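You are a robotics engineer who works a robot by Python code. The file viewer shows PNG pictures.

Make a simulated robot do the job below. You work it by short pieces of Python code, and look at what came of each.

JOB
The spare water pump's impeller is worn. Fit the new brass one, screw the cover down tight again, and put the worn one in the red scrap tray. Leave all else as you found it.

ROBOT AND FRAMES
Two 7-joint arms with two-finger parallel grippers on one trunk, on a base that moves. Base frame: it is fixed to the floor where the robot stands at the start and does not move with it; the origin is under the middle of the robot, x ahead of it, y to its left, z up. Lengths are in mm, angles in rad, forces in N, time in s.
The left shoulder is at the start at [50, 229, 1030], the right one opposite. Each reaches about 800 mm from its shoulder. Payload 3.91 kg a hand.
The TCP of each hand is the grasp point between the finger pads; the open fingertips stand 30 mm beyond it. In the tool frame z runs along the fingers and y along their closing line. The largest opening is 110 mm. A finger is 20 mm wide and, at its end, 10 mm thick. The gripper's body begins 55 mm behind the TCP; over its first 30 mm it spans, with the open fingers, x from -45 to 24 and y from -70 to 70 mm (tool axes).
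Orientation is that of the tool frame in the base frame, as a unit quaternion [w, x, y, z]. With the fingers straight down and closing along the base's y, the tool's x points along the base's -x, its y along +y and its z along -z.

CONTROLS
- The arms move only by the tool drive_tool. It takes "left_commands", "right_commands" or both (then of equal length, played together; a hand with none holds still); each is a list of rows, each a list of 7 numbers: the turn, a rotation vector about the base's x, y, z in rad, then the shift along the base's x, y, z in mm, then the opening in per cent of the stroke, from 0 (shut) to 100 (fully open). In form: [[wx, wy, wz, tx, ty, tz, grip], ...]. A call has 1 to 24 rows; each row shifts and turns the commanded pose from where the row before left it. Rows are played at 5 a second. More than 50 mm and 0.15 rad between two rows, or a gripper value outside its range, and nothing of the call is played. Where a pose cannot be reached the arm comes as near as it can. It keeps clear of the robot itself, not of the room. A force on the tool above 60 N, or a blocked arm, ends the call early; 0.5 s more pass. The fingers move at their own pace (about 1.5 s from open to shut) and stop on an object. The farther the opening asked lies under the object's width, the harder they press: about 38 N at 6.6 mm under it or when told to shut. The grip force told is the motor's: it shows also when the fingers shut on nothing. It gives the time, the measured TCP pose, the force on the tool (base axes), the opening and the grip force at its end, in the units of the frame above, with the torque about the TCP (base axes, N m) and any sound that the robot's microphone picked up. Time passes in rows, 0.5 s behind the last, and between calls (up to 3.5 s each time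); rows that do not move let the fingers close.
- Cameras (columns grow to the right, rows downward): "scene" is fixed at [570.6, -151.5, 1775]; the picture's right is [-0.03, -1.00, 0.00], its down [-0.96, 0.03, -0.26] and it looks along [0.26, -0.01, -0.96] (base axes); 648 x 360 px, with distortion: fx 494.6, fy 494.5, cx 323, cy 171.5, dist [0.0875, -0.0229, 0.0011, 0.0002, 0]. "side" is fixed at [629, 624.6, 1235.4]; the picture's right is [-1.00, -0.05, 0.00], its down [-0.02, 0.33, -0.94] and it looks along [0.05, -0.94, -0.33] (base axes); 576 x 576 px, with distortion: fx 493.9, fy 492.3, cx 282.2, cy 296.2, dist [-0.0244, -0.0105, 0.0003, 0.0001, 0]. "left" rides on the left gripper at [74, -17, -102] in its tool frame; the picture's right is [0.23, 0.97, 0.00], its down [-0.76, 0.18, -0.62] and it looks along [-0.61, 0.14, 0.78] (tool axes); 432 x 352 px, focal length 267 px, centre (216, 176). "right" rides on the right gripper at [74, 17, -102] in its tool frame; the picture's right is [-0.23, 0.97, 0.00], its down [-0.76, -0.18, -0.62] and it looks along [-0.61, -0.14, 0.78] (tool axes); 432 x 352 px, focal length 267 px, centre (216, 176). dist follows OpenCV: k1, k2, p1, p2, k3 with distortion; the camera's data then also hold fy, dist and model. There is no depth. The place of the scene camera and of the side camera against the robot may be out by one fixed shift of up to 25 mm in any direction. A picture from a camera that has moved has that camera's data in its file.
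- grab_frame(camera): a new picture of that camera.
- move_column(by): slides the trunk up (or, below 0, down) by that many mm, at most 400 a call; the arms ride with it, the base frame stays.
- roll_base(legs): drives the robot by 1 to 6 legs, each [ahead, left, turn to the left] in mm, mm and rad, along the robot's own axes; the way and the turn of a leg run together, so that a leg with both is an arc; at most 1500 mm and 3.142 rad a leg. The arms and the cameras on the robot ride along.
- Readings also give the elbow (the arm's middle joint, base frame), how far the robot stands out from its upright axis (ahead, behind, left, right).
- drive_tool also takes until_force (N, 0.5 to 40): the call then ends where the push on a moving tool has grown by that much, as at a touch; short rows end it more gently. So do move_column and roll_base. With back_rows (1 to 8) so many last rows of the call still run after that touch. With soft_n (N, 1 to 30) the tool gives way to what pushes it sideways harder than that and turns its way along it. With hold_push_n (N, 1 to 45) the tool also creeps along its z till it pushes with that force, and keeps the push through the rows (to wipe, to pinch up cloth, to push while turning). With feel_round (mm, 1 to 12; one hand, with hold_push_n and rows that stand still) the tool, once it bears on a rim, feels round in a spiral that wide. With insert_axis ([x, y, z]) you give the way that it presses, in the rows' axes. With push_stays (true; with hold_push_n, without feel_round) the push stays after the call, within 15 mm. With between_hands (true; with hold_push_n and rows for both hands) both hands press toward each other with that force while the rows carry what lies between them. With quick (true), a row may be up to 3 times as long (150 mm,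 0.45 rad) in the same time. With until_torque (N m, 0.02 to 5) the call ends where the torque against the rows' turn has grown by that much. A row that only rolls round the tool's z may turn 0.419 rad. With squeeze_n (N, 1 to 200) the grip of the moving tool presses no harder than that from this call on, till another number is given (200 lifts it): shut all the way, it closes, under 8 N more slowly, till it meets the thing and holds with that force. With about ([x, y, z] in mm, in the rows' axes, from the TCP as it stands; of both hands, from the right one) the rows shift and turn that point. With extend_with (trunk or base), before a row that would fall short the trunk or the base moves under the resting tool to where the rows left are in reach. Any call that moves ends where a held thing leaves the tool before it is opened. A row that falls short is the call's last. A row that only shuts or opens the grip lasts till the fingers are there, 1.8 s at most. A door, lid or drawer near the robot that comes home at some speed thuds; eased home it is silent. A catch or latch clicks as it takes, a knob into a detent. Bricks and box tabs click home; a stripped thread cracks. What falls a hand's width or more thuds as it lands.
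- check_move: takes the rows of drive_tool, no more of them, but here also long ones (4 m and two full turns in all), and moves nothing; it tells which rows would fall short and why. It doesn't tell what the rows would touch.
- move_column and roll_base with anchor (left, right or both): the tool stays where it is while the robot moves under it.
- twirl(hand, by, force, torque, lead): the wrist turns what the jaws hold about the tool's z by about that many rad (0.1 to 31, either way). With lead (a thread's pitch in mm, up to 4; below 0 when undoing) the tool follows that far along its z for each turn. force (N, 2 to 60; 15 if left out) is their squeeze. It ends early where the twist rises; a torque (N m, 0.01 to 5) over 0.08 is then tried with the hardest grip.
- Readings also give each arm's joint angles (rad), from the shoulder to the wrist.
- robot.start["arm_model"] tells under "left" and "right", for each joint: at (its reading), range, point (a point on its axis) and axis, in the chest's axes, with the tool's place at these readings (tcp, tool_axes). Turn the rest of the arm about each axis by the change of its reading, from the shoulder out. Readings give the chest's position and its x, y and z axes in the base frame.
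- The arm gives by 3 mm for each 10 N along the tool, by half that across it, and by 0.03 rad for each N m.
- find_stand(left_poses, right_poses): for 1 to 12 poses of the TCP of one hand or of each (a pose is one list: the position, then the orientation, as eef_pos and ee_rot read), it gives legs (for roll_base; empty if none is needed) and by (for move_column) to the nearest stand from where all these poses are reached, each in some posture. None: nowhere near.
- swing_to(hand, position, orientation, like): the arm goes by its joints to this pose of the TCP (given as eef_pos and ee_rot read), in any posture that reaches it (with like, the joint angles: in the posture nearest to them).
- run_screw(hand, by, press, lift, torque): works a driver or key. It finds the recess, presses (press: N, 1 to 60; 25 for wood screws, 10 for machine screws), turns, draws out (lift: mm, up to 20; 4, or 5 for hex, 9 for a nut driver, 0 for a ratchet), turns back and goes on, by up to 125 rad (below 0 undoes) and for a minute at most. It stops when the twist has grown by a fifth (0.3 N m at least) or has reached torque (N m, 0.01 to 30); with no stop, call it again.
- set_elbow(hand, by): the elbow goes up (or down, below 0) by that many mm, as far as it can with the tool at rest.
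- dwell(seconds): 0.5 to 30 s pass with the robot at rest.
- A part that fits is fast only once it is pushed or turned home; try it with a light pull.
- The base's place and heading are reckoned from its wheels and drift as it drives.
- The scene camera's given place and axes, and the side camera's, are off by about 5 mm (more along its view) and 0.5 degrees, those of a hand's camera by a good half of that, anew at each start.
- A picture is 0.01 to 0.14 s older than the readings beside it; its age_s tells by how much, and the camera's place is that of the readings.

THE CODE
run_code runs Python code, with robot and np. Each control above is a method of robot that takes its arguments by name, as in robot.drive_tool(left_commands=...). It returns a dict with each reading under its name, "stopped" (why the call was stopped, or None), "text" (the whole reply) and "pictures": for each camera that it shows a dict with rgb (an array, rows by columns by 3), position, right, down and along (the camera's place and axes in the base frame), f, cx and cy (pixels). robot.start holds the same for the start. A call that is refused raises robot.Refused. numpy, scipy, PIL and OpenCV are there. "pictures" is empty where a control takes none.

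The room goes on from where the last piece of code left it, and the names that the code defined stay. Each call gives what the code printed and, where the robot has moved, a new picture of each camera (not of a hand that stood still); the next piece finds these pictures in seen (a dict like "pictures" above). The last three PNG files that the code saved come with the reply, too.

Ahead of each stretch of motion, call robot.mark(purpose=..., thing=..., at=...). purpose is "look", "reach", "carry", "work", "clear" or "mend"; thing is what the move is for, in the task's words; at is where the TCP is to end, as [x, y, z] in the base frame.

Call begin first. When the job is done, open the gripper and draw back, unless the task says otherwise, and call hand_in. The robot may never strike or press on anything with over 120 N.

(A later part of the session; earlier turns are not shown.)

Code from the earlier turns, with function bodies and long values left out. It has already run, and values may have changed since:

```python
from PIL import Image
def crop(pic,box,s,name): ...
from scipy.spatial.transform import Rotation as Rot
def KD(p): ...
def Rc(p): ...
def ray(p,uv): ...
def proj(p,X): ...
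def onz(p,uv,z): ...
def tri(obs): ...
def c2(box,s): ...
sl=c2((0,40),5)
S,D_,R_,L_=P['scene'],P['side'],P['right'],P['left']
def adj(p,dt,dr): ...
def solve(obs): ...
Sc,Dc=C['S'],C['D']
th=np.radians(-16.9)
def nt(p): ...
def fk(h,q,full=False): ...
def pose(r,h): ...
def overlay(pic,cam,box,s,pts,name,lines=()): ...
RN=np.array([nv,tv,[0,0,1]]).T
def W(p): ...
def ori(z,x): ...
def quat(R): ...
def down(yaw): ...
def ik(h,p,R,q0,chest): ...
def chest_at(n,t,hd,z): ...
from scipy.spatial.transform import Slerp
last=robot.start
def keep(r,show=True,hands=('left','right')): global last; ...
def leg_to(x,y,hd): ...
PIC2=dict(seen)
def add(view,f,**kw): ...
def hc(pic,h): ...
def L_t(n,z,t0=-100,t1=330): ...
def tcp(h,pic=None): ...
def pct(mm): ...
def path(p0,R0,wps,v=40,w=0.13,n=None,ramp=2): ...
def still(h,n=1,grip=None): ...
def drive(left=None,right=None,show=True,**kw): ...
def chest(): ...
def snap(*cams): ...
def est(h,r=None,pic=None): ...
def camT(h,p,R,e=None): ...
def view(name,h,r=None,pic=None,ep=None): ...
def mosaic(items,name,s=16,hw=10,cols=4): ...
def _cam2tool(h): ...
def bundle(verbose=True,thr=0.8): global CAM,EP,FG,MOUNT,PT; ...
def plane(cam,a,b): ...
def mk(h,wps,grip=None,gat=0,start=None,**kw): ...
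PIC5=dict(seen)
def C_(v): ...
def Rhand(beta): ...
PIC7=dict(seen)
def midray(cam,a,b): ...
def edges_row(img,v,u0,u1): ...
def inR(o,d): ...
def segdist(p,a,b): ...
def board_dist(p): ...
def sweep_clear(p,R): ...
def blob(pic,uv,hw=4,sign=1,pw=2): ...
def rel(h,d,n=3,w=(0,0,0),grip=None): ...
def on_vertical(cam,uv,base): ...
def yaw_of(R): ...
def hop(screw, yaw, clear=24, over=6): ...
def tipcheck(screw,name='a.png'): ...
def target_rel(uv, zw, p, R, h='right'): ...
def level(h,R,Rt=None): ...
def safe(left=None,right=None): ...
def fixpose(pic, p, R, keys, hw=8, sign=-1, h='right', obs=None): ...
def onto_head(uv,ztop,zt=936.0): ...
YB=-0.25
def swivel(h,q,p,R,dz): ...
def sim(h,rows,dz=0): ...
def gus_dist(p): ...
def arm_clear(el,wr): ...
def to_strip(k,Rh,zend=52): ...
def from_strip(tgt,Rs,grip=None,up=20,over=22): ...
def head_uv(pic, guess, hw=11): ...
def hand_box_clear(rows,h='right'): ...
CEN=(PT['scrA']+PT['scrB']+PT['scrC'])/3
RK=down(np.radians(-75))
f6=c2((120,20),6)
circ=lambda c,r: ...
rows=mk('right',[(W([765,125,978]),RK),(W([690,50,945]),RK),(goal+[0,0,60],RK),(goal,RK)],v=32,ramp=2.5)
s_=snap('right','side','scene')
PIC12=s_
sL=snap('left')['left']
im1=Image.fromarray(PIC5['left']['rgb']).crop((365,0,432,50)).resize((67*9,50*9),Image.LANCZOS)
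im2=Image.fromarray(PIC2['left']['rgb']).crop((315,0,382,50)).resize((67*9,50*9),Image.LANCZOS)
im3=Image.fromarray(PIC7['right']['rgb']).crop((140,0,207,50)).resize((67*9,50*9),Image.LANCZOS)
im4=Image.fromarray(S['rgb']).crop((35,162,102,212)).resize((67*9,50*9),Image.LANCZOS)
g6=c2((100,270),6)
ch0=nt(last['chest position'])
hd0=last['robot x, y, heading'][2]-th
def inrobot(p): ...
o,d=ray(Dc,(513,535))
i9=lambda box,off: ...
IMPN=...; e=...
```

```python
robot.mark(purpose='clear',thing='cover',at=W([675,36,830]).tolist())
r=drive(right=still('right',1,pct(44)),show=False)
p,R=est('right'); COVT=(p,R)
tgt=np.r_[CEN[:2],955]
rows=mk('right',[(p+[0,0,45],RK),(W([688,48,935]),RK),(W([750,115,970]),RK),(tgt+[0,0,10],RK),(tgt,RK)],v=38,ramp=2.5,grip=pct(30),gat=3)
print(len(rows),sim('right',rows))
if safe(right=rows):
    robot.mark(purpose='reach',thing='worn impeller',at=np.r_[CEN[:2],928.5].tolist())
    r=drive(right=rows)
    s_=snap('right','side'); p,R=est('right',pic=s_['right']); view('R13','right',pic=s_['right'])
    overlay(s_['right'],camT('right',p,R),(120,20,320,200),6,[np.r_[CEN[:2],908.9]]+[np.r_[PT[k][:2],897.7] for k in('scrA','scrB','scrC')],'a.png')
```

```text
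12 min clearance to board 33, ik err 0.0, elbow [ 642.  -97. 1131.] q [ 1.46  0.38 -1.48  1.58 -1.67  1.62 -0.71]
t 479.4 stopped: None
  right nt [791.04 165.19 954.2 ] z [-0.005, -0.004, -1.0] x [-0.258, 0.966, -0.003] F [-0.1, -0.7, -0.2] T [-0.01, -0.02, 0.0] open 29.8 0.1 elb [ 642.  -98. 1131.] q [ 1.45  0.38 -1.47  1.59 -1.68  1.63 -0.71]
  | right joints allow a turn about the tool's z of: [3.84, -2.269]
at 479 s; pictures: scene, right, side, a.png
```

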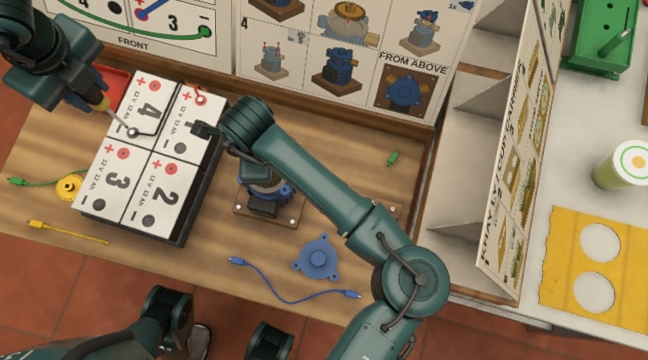

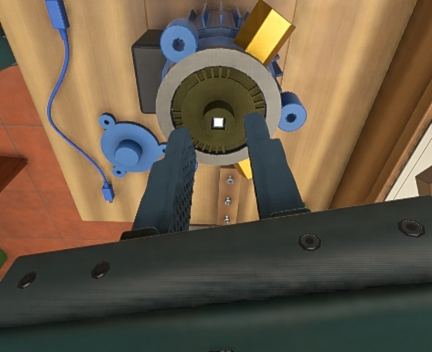

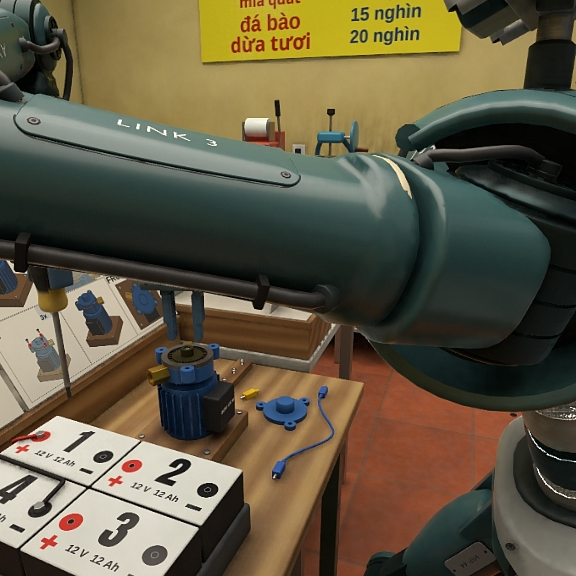

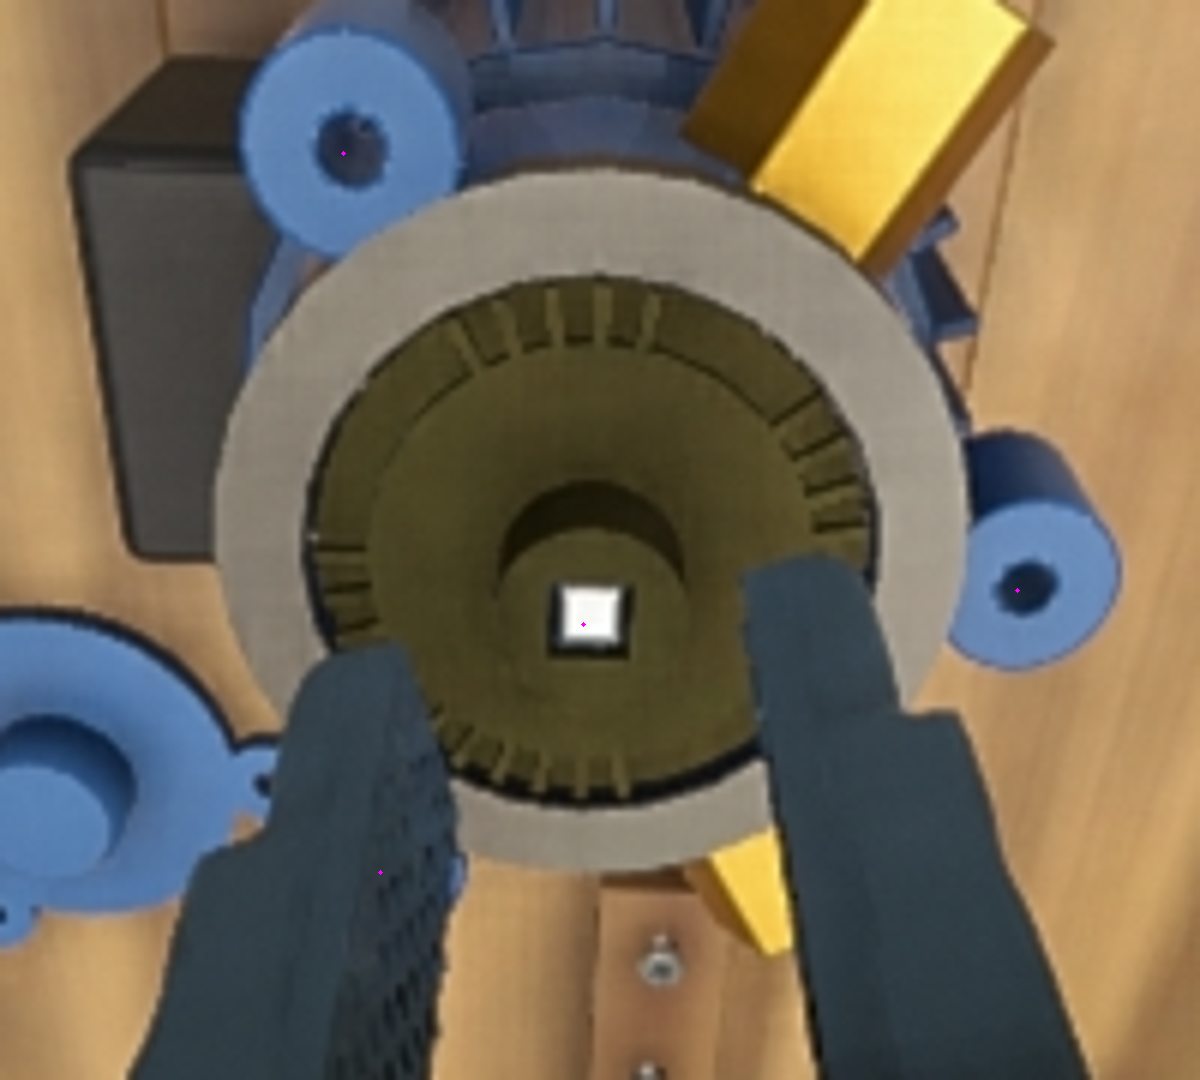

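```python
add('R13',f6,thB=(352,149),thA=(1027,587)); 
add('S',c2((230,135),14),thA=(626,191),thB=(170,604),thC=(766,767)); add('D',c2((145,320),12),thA=(199,358),thB=(507,578),thC=(818,312))
c=camT('right',p,R); hub=onz(c,f6(590,618),908.9); print(nt(hub),[nt(onz(c,f6(*uv),908.9)) for uv in[(552,578),(633,578),(630,660),(548,658)]])
d=np.r_[(hub-p-R@[0,YB,0])[:2]*.8,928.7-p[2]]; print(nt(d))
r=drive(right=rel('right',d,4,w=level('right',R)*.6),until_force=5)
r=drive(right=still('right',1,0))
s_=snap('right'); OLD0=(s_['right'],est('right',pic=s_['right'])); crop(s_['right'],(100,20,340,220),5,'a.png')
if 15<r['right_opening']<24:
    robot.mark(purpose='work',thing='worn impeller',at=np.r_[CEN[:2],965].tolist())
    r=drive(right=[[0,0,0,0,0,z,0.] for z in(1.5,2.5,3,4,4,5,5,5,4,3)],until_force=35)
    s_=snap('right','side'); crop(s_['right'],(100,20,340,220),5,'b.png'); crop(s_['side'],(145,290,245,390),10,'c.png')
```

```text
[791.4  164.49 908.9 ] [array([787.43, 168.76, 908.9 ]), array([795.5 , 169.07, 908.9 ]), array([795.72, 159.86, 908.9 ]), array([787.25, 159.76, 908.9 ])]
[ -0.06   0.15 -25.83]
t 480.9 stopped: None
  right nt [791.6  163.69 928.7 ] z [-0.005, -0.004, -1.0] x [-0.258, 0.966, -0.003] F [-0.6, 0.0, 0.4] T [0.04, 0.03, 0.02] open 29.8 0.1 elb [ 644.  -94. 1116.] q [ 1.41  0.38 -1.5   1.58 -1.72  1.59 -0.72]
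  | right joints allow a turn about the tool's z of: [3.84, -2.269]
t 481.5 stopped: None
  right nt [791.48 163.76 928.8 ] z [-0.005, -0.004, -1.0] x [-0.258, 0.966, -0.003] F [-0.9, 0.4, 0.6] T [-0.02, 0.01, 0.01] open 18.6 38.5 elb [ 644.  -94. 1116.] q [ 1.41  0.38 -1.5   1.58 -1.72  1.59 -0.72]
  | right joints allow a turn about the tool's z of: [3.84, -2.269]
t 483.9 stopped: None
  right nt [791.07 165.1  964.5 ] z [-0.005, -0.004, -1.0] x [-0.258, 0.966, -0.003] F [-0.4, 1.2, -0.9] T [0.01, 0.04, 0.02] open 18.6 37.7 elb [ 647.  -97. 1135.] q [ 1.46  0.38 -1.46  1.59 -1.67  1.65 -0.71]
  | right joints allow a turn about the tool's z of: [3.665, -2.269]
at 484 s; pictures: scene, right, side, a.png, b.png, c.png
```

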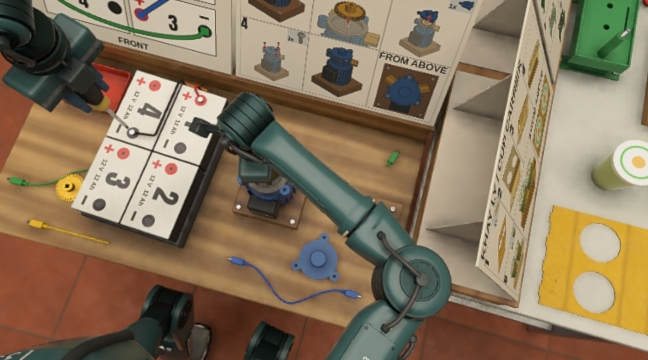

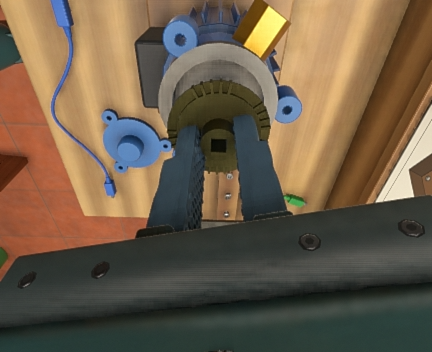

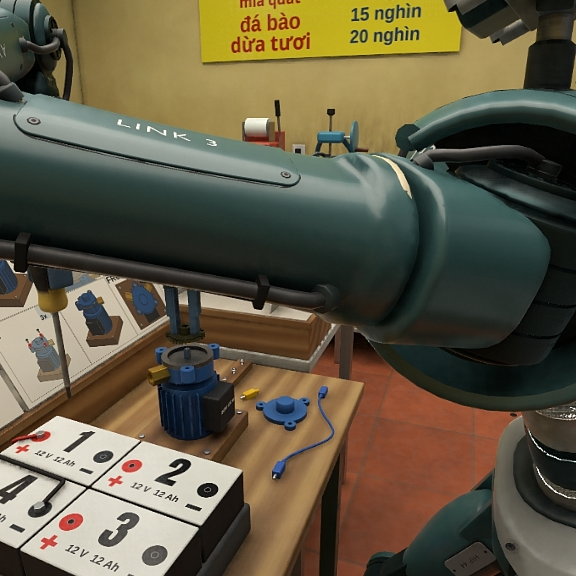

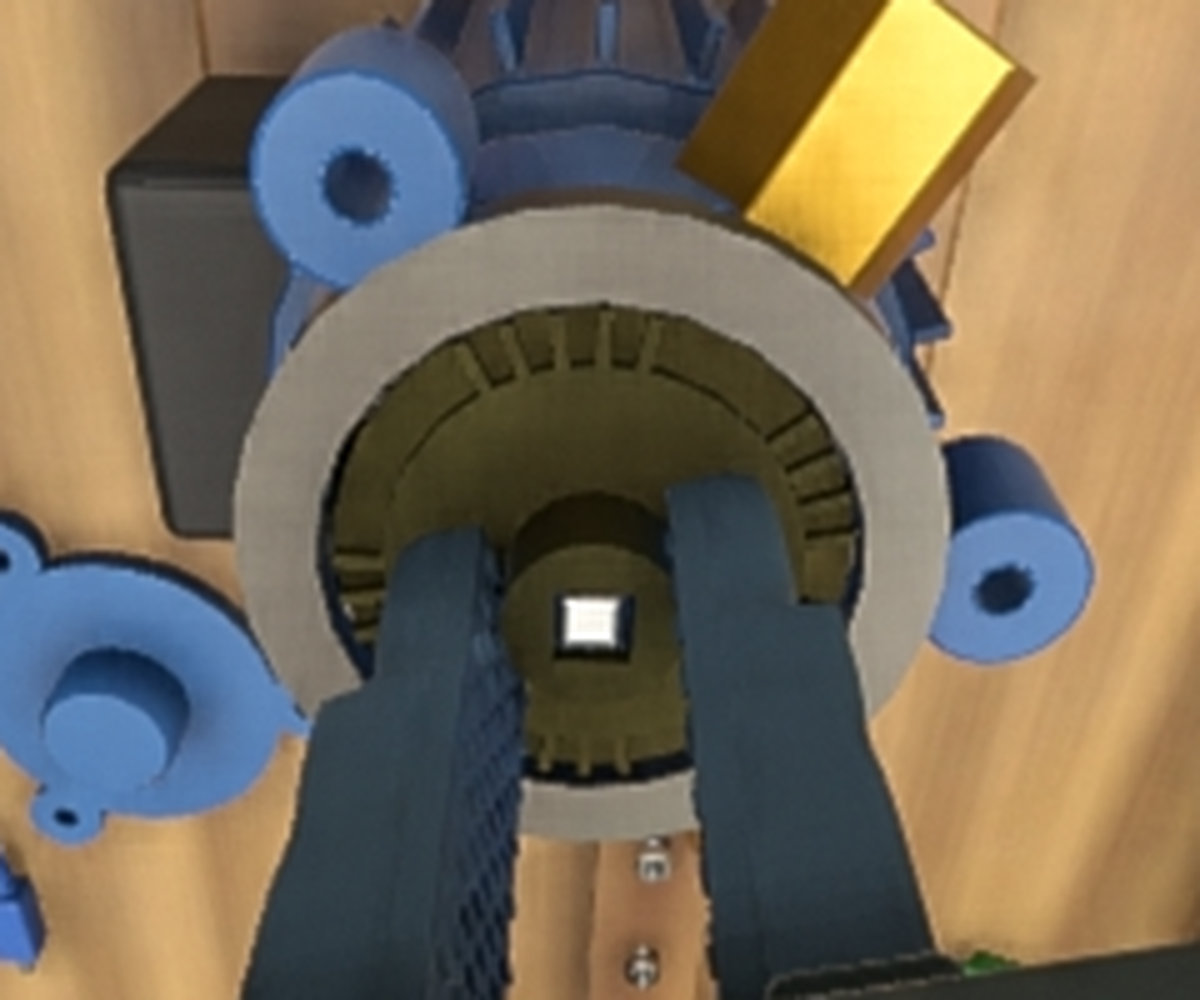

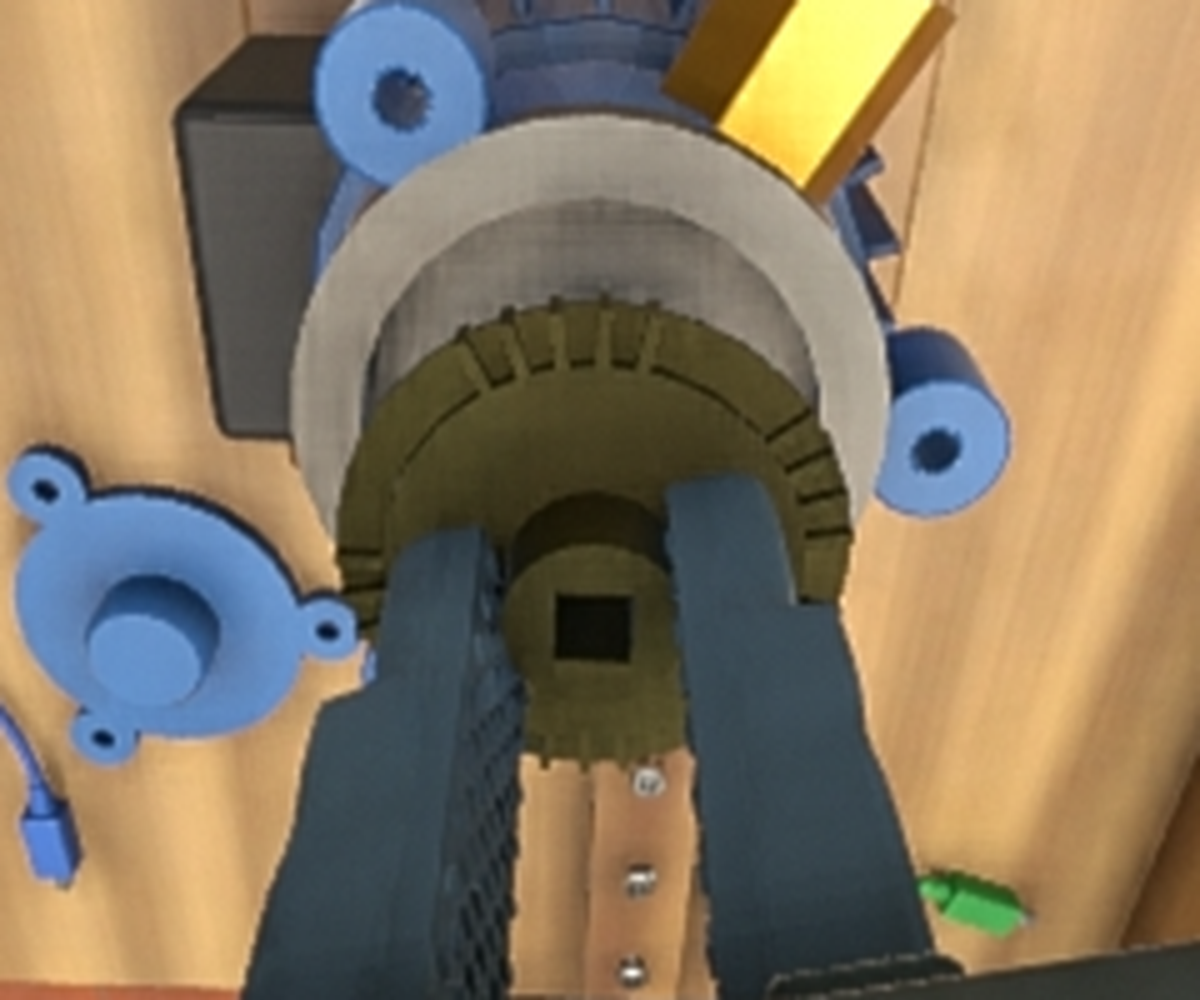

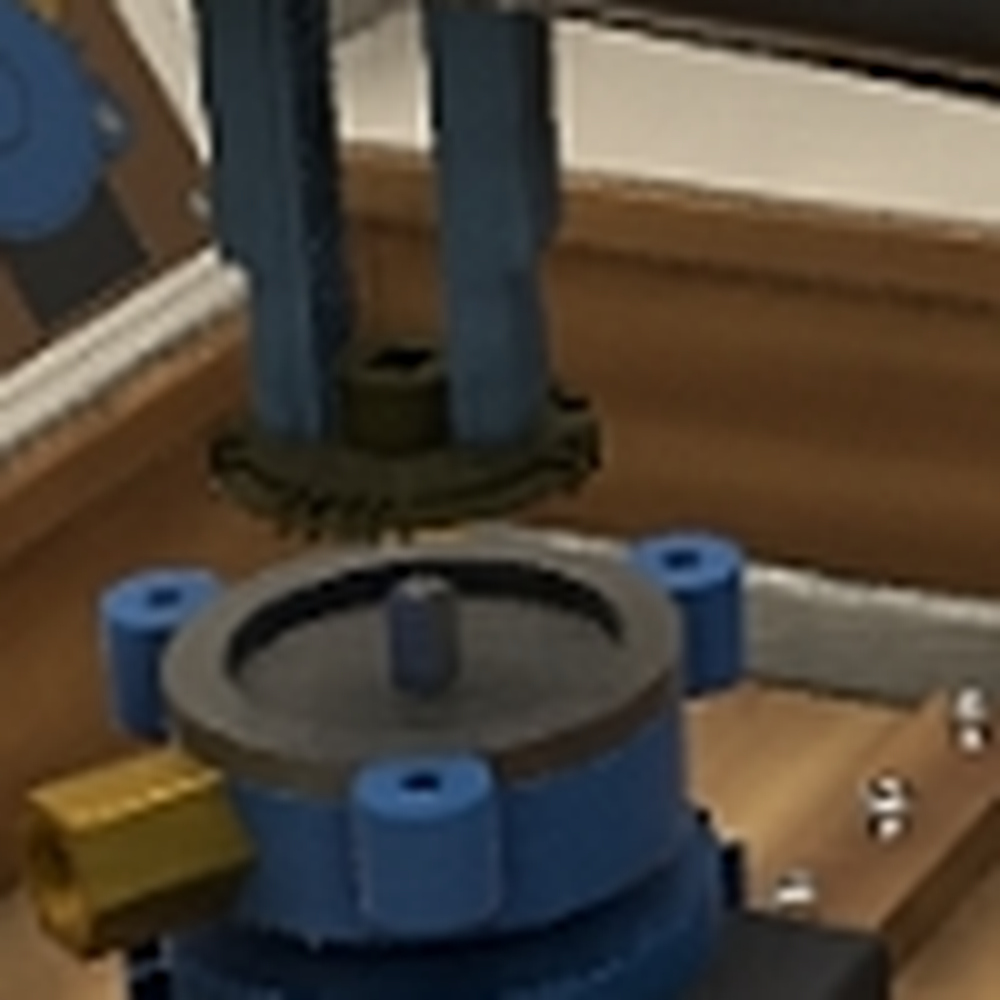

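```python
STAND1=np.array(last['robot x, y, heading']); CH1=np.array(last['chest position']); print(STAND1,CH1)
robot.mark(purpose='carry',thing='worn impeller',at=W([900,600,780]).tolist())
r=drive(right=rel('right',[0,0,22],2),show=False)
st=W([334,600,0]); lg=leg_to(st[0],st[1],th+np.radians(6)); print(lg)
r=keep(robot.roll_base(legs=[lg])); print(r['robot x, y, heading'],nt(r['chest position']))
```

```text
[385.2  149.4   -0.37] [ 386.4  147.5 1163.2]
[14.1774306374283, 345.35660070224657, 0.17875911153261811]
t 491.6 stopped: stopped in leg 1: the robot was blocked (the scanner: something stands in the base's way); the commanded pose is now the measured one
  left nt [ 777.07  738.18 1118.6 ] z [0.002, -0.004, -1.0] x [0.139, 0.99, -0.004] F [0.4, -0.4, -1.5] T [0.01, 0.0, -0.02] open 29.0 38.1 elb [ 594.  966. 1236.] q [ 1.87  0.76 -1.51  1.74 -1.31  1.79  2.38]
  right nt [814.3  495.94 987.  ] z [-0.002, -0.004, -1.0] x [-0.392, 0.92, -0.003] F [0.2, 0.1, -1.9] T [0.0, -0.01, -0.03] open 18.6 37.8 elb [ 707.  221. 1146.] q [ 1.5   0.37 -1.44  1.58 -1.64  1.69 -0.71]
  | stops so far: 1 | stopped in leg 1: the robot was blocked (the scanner: something stands in the base's way); the commanded pose is now the measured one
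[478.9, 400.7, -0.234] [ 340.37  520.21 1164.  ]
at 492 s; pictures: scene, right, left, side
```

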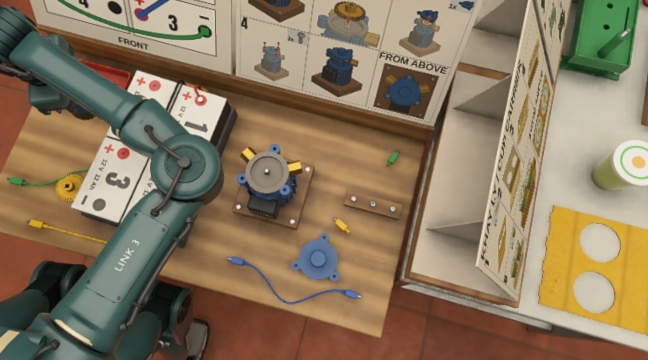

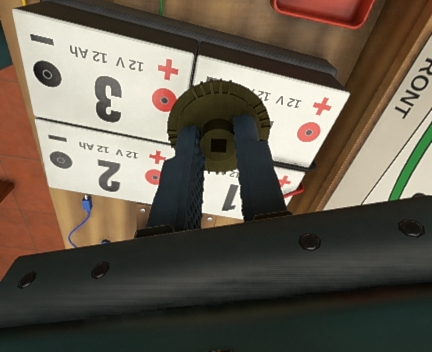

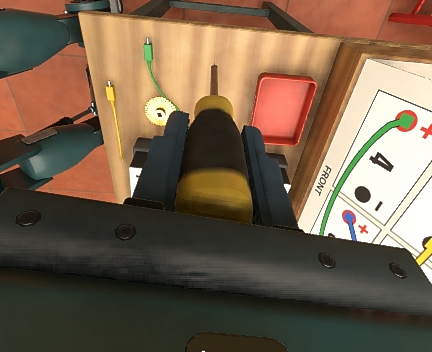

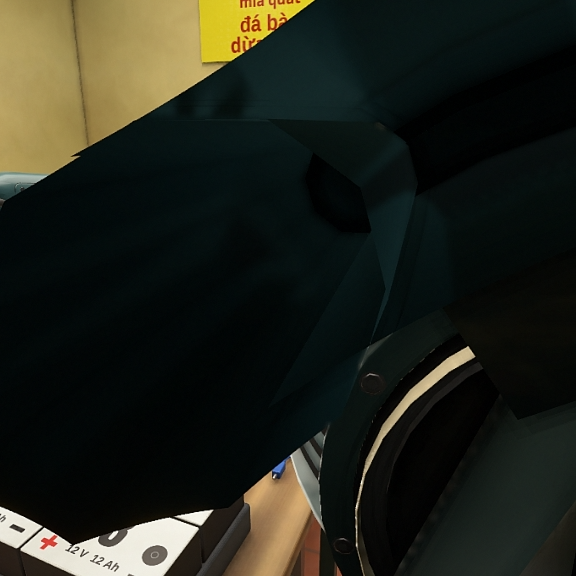

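```python
PIC14=dict(seen); R14=last
cL=camT('left',*est('left',pic=PIC14['left'])); cR=camT('right',*est('right',pic=PIC14['right']))
crop(PIC14['left'],(100,30,340,170),5,'a.png'); crop(PIC14['left'],(138,90,182,134),22,'b.png'); crop(PIC14['scene'],(0,250,260,360),5,'c.png')
print('battery marks',nt(onz(cR,(59.5,160),837)),nt(PT['bat2-']),nt(onz(cR,(153,176),837)),nt(PT['bat2+']))
print('tray',[nt(onz(cL,uv,762)).round() for uv in[(258,72),(318,78),(303,146),(249,140)]])
print('hub',nt(onz(cL,(160.5,113.5),756.8)),nt(IMPN))
```

```text
battery marks [651.93 361.96 837.  ] [652.53 362.03 838.88] [759.49 357.42 837.  ] [760.51 356.47 839.9 ]
tray [array([856., 676., 762.]), array([961., 675., 762.]), array([976., 538., 762.]), array([863., 543., 762.])]
hub [688.26 582.66 756.8 ] [684.57 579.79 756.79]
at 492 s; pictures: a.png, b.png, c.png
```

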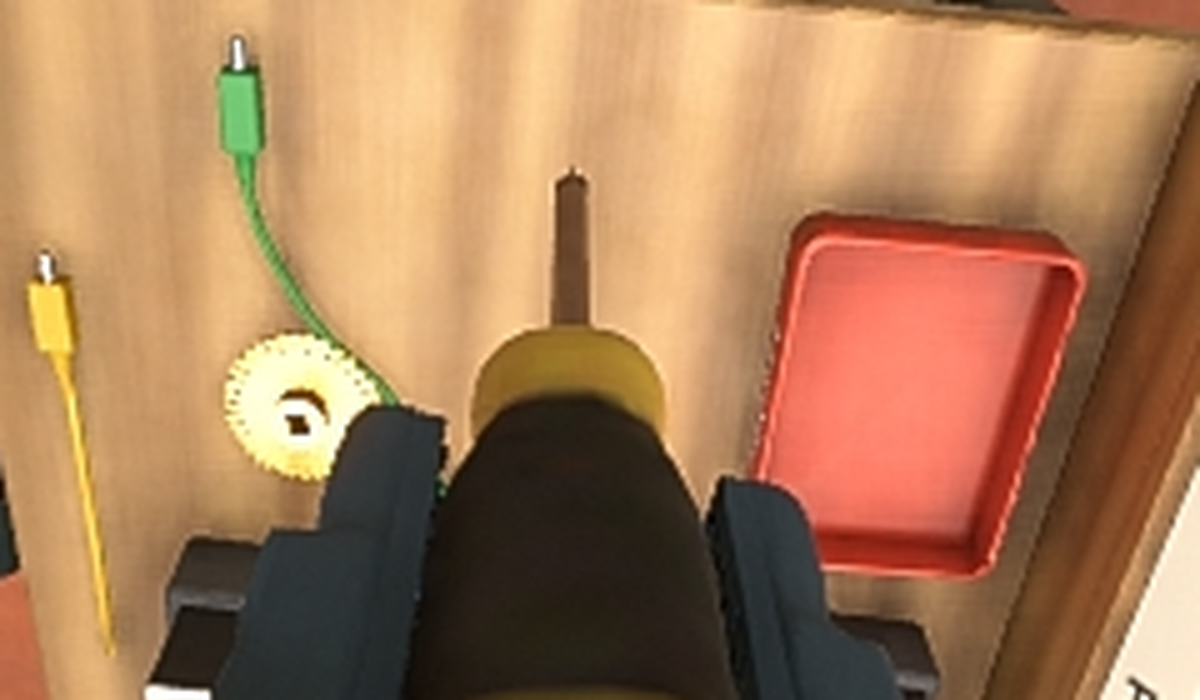

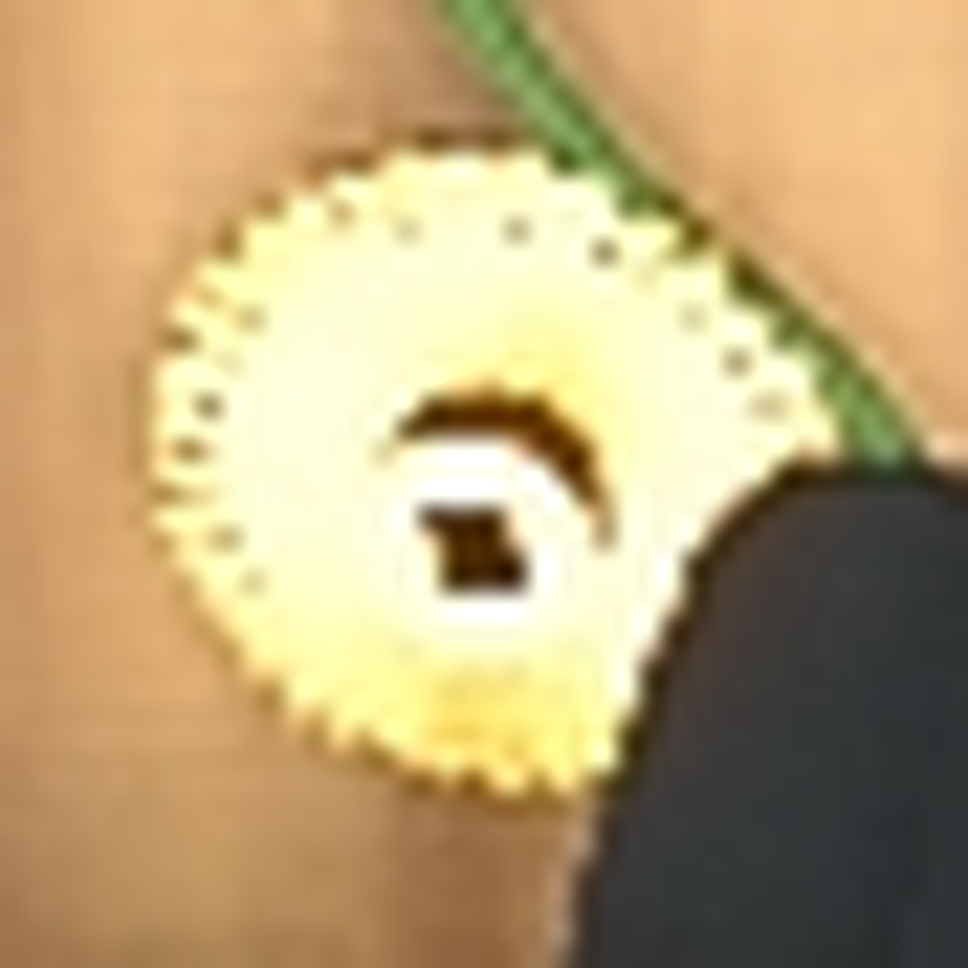

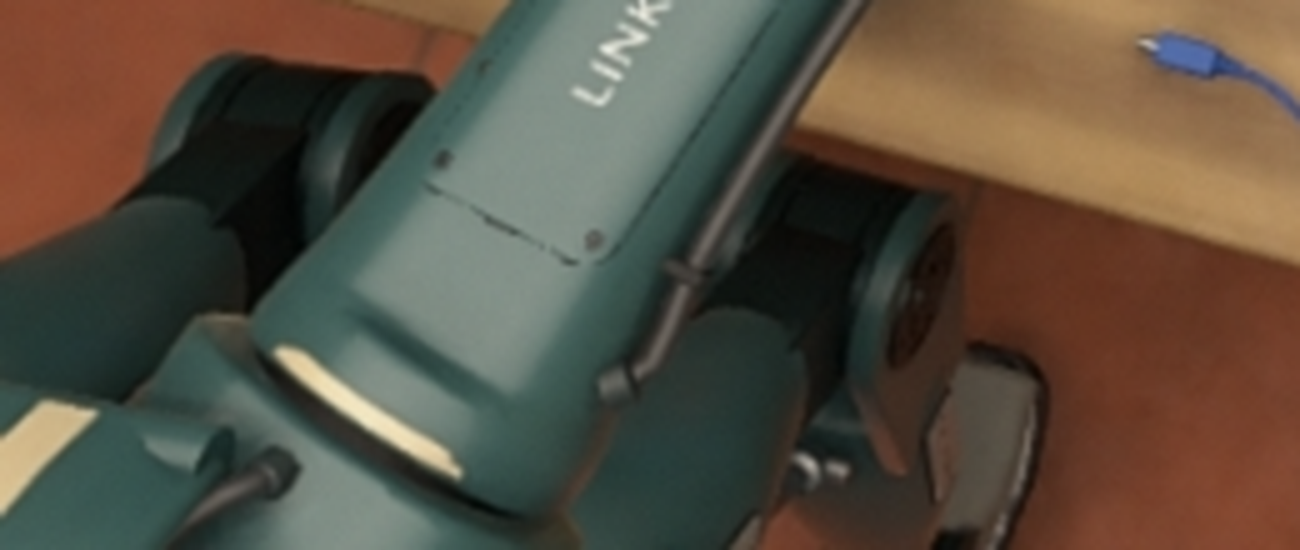

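```python
p,R=est('right'); R0=down(yaw_of(R)); u=W([.86,.5,0]); u/=np.linalg.norm(u)
Rt=Rot.from_rotvec(np.cross([0,0,-1.],u)*np.radians(8)).as_matrix()@R0; print(RN.T@Rt)
imp_c=W([904,593,741+4.2]); goal=imp_c-Rt[:,2]*37.7+[0,0,9]
rows=mk('right',[(W([870,565,945]),Slerp([0,1],Rot.from_matrix([R0,Rt]))(.7).as_matrix()),(goal+W([-3,-2,70]),Rt),(goal,Rt)],v=32,ramp=2.5)
print(len(rows),sim('right',rows))
if safe(right=rows+[[0,0,0,0,0,-14,0]]):
    r=drive(right=rows,show=False)
    s_=snap('right'); crop(s_['right'],(60,0,380,220),4,'a.png')
    r=drive(right=[[0,0,0,0,0,-2.5,0.]]*6,until_force=3)
```

```text
[[-0.39  0.91  0.12]
 [ 0.92  0.39  0.07]
 [ 0.02  0.14 -0.99]]
11 min clearance to board 355, ik err 0.0, elbow [ 690.  354. 1057.] q [ 1.22 -0.07 -1.59  0.77 -1.89  1.2  -1.01]
t 495.8 stopped: stopped in row 5 (right hand): the force on the tool changed by as much as was asked; the commanded pose now lies on the row's line, as far along as the tool got
  right nt [899.1 591.1 784.4] z [0.122, 0.068, -0.99] x [-0.392, 0.92, 0.015] F [-0.5, -0.4, 0.8] T [0.03, 0.02, 0.01] open 18.6 37.9 elb [ 690.  359. 1057.] q [ 1.21 -0.08 -1.6   0.75 -1.89  1.18 -1.01]
  | right joints allow a turn about the tool's z of: [4.189, -1.92] | stops so far: 1 | stopped in row 5 (right hand): the force on the tool changed by as much as was asked; the commanded pose now lies on the row's line, as far along as the tool got
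at 496 s; pictures: scene, right, side, a.png
```

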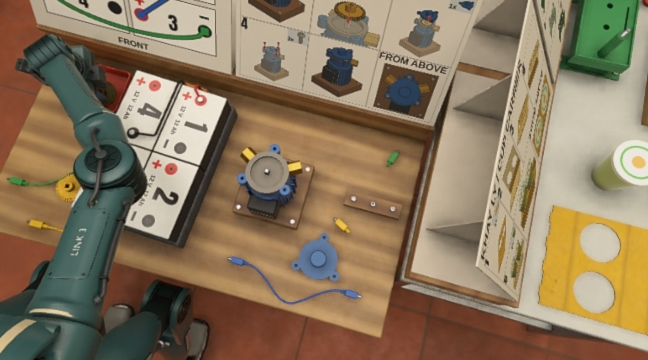

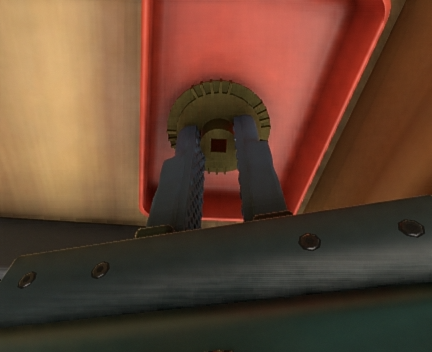

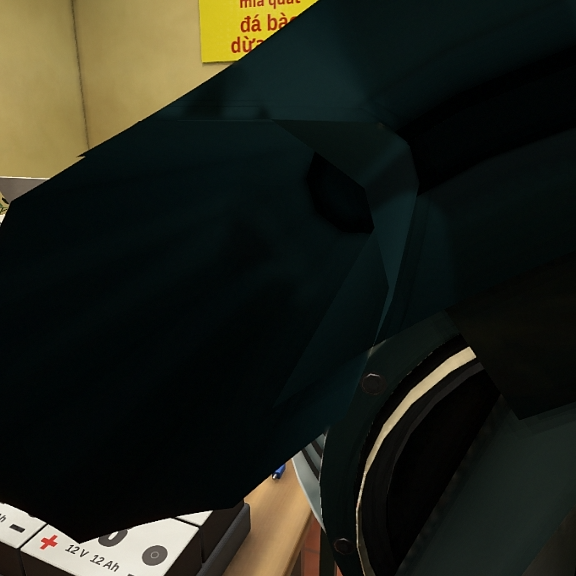

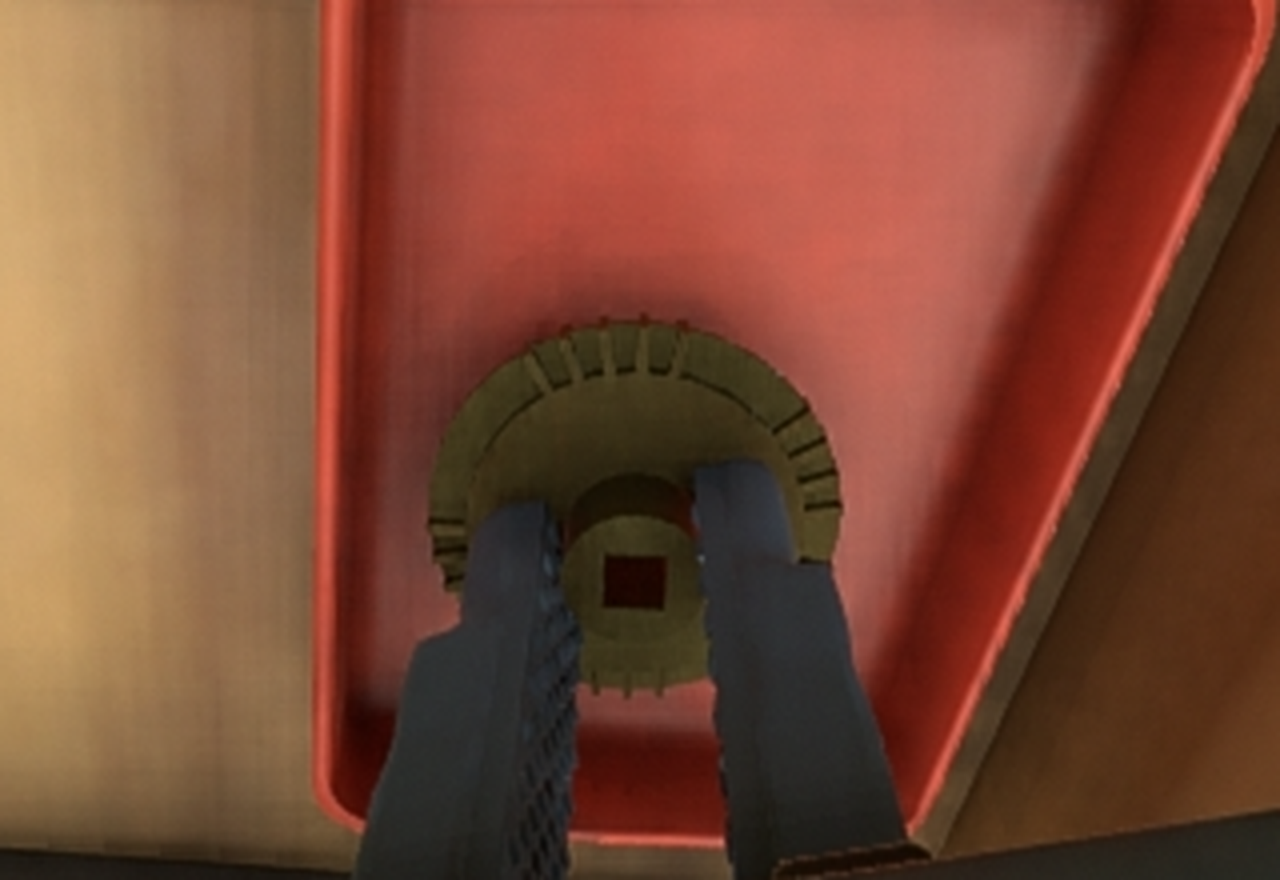

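```python
def sq_angle(pts):
    P_=np.array([nt(x)[:2] for x in pts]); e=np.roll(P_,-1,0)-P_; a=np.arctan2(e[:,1],e[:,0]); return np.degrees(np.angle(np.exp(4j*a).sum())/4),np.linalg.norm(e,axis=1).round(1),P_.mean(0)
b22=c2((138,90),22)
print(sq_angle([onz(cL,b22(*uv),756.8) for uv in[(415,508),(500,505),(530,590),(440,595)]]))
f=i9((365,0),(0,0)); print(sq_angle([onz(CAM['L5'],f(*uv),756.8) for uv in[(316,134),(359,131),(337,181),(294,184)]]))
f=i9((315,0),(603,0)); print(sq_angle([onz(CAM['L2'],f(*uv),756.8) for uv in[(914,42),(953,38),(938,83),(900,86)]]))
c4=c2((100,20),5); co=camT('right',*OLD0[1])
print('old bore',sq_angle([onz(co,c4(*uv),908.9) for uv in[(556,594),(635,595),(631,662),(553,660)]]),'shaft',sq_angle([onz(co,c4(*uv),908) for uv in[(564,596),(619,597),(617,647),(562,646)]]),np.degrees(yaw_of(OLD0[1][1])))
```

```text
(np.float64(10.924028471696444), array([7.3, 8.1, 7.8, 8.2]), array([685.2 , 580.37]))
(np.float64(9.704412469851617), array([7.5, 8.4, 7.6, 8.4]), array([684.21, 579.79]))
(np.float64(8.975893419996055), array([7.9, 8. , 7.9, 7.8]), array([684.9 , 579.67]))
old bore (np.float64(0.42415924798796), array([8.2, 8.4, 8.4, 8.3]), array([791.48, 163.9 ])) shaft (np.float64(0.7204290589380319), array([5.8, 6.3, 6. , 6.3]), array([791.13, 164.13])) -75.01960684272204
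at 496 s; pictures: none, as the robot has not moved
```

```python
robot.mark(purpose='clear',thing='worn impeller',at=W([890,588,830]).tolist())
r=drive(right=still('right',1,pct(30)),show=False)
p,R=est('right'); RI=down(np.radians(-65.5)); HUB=W([684.8,580,756.8])
rows=mk('right',[(p-R[:,2]*42,R),(W([800,590,850]),RI),(HUB+W([12,0,75]),RI),(HUB+[0,0,46],RI)],v=36,ramp=2.5)
print(len(rows),sim('right',rows))
if safe(right=rows):
    robot.mark(purpose='reach',thing='new impeller',at=(HUB+[0,0,20]).tolist())
    r=drive(right=rows)
    s_=snap('right','left'); p,R=est('right',pic=s_['right'])
    overlay(s_['right'],camT('right',p,R),(120,20,320,200),6,[HUB],'a.png'); crop(s_['left'],(100,30,340,170),5,'b.png')
```

```text
11 min clearance to board 415, ik err 0.0, elbow [ 691.  284. 1044.] q [ 1.18  0.16 -1.71  1.69 -1.98  1.43 -0.35]
t 499.0 stopped: None
  right nt [684.61 579.13 804.1 ] z [-0.001, 0.003, -1.0] x [-0.419, 0.908, 0.003] F [-0.5, 0.1, -0.4] T [0.0, 0.01, -0.01] open 29.9 0.1 elb [ 694.  283. 1044.] q [ 1.19  0.16 -1.72  1.7  -1.97  1.42 -0.34]
  | right joints allow a turn about the tool's z of: [3.84, -2.618] | stops so far: 1
at 499 s; pictures: scene, right, side, a.png, b.png
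```

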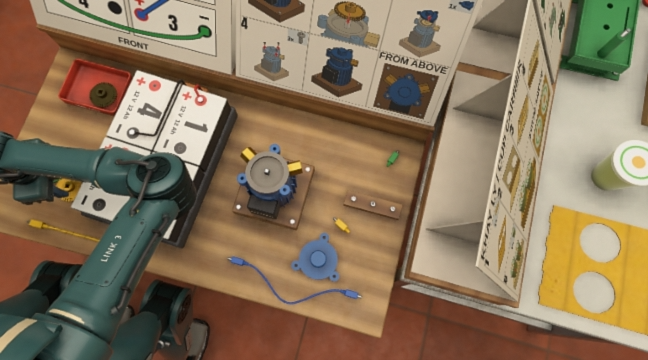

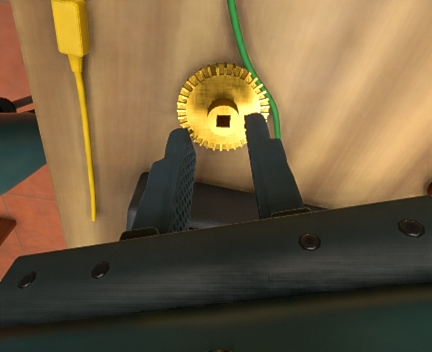

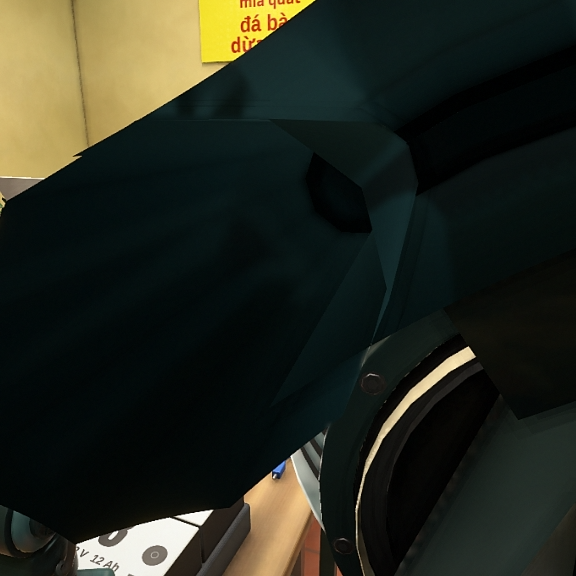

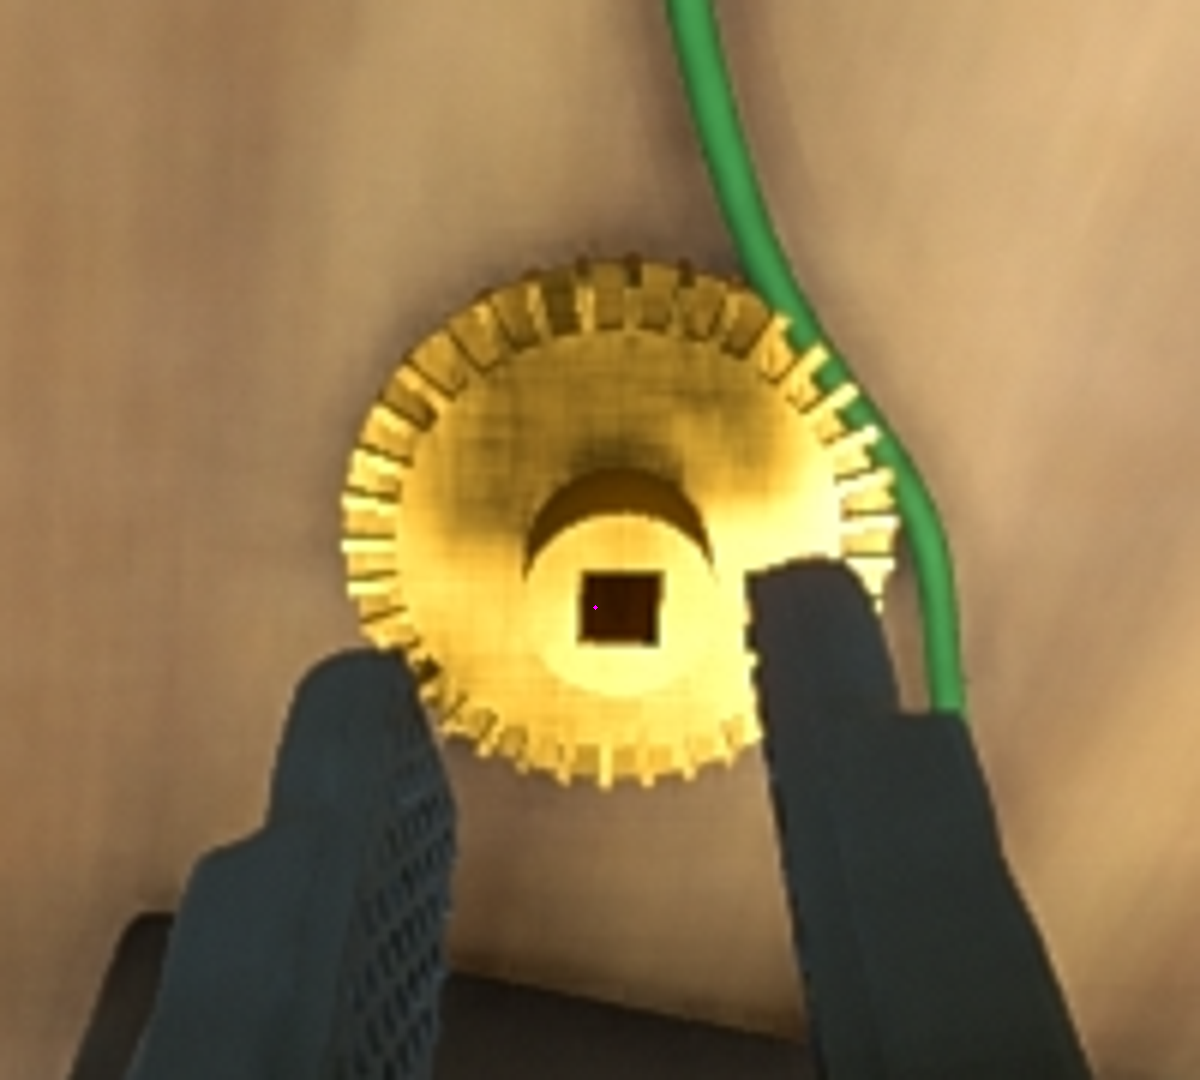

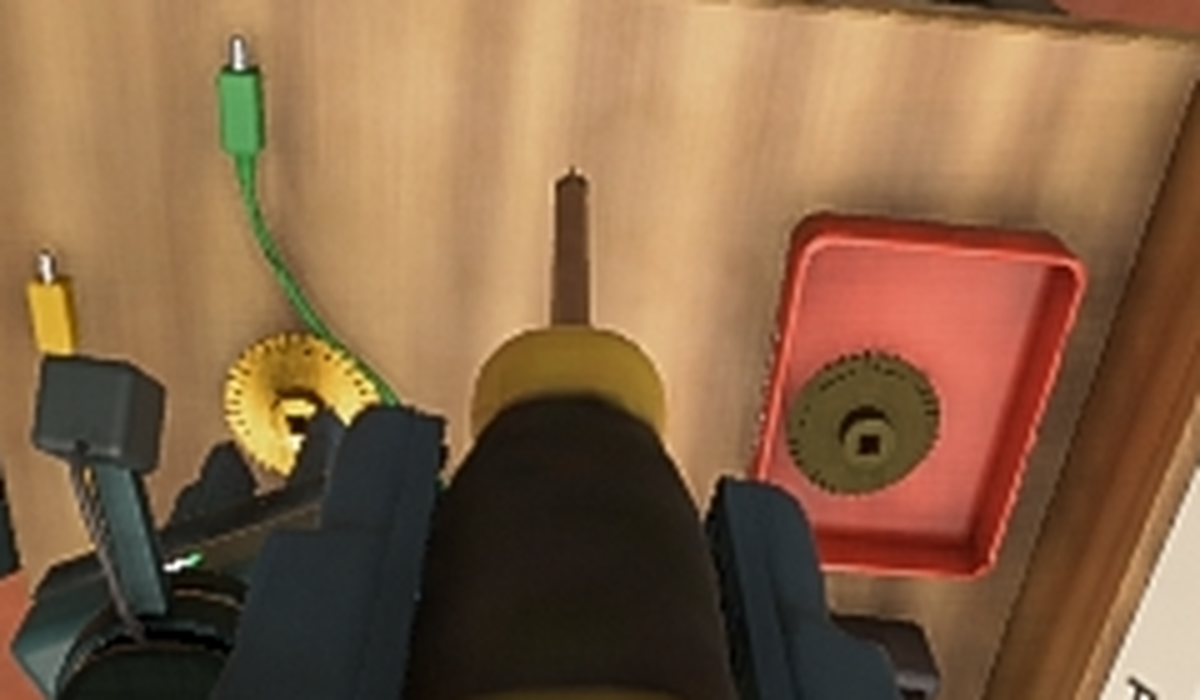

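```python
c=camT('right',p,R); hub=onz(c,f6(620,609),756.8); print(nt(hub),sq_angle([onz(c,f6(*uv),756.8) for uv in[(582,570),(665,572),(659,648),(577,645)]]))
d=np.r_[(hub-p-R@[0,YB,0])[:2]*.85,776.8-p[2]]; print(nt(d))
r=drive(right=rel('right',d,4,w=level('right',R)*.6),until_force=5)
r=drive(right=still('right',1,0))
s_=snap('right'); NEW0=(s_['right'],est('right',pic=s_['right'])); crop(s_['right'],(100,20,340,220),5,'a.png')
if 15<r['right_opening']<24:
    robot.mark(purpose='carry',thing='new impeller',at=np.r_[CEN[:2],928.7].tolist())
    p,R=NEW0[1]
    r=drive(right=mk('right',[(p+W([-2,-1,20]),R),(p+W([-2,-1,45]),R)],v=12))
    s_=snap('right','left'); crop(s_['right'],(100,20,340,220),5,'b.png'); crop(s_['left'],(100,30,340,170),5,'c.png')
```

```text
[687.3  580.34 756.8 ] (np.float64(9.404364694931653), array([8.4, 8.6, 8.5, 8.4]), array([687.38, 580.32]))
[  2.46   1.02 -27.36]
t 500.6 stopped: None
  right nt [688.12 581.34 775.8 ] z [-0.001, 0.003, -1.0] x [-0.419, 0.908, 0.003] F [0.1, -0.2, 1.9] T [-0.05, 0.05, -0.01] open 29.6 0.1 elb [ 688.  288. 1034.] q [ 1.15  0.14 -1.75  1.63 -2.01  1.37 -0.37]
  | right joints allow a turn about the tool's z of: [3.84, -2.618] | stops so far: 1
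t 501.4 stopped: None
  right nt [687.97 581.51 775.9 ] z [-0.002, 0.001, -1.0] x [-0.419, 0.908, 0.002] F [-1.3, -0.3, 3.7] T [-0.03, 0.04, -0.01] open 18.8 38.2 elb [ 688.  288. 1034.] q [ 1.15  0.14 -1.75  1.63 -2.01  1.37 -0.37]
  | right joints allow a turn about the tool's z of: [3.84, -2.618] | stops so far: 1
t 502.9 stopped: None
  right nt [686.14 579.59 821.9 ] z [-0.001, 0.003, -1.0] x [-0.419, 0.908, 0.003] F [-0.2, 0.0, -0.6] T [0.0, 0.0, 0.04] open 18.8 37.9 elb [ 698.  283. 1056.] q [ 1.22  0.16 -1.7   1.72 -1.94  1.45 -0.33]
  | right joints allow a turn about the tool's z of: [3.84, -2.618] | stops so far: 1
at 503 s; pictures: scene, right, side, a.png, b.png, c.png
```

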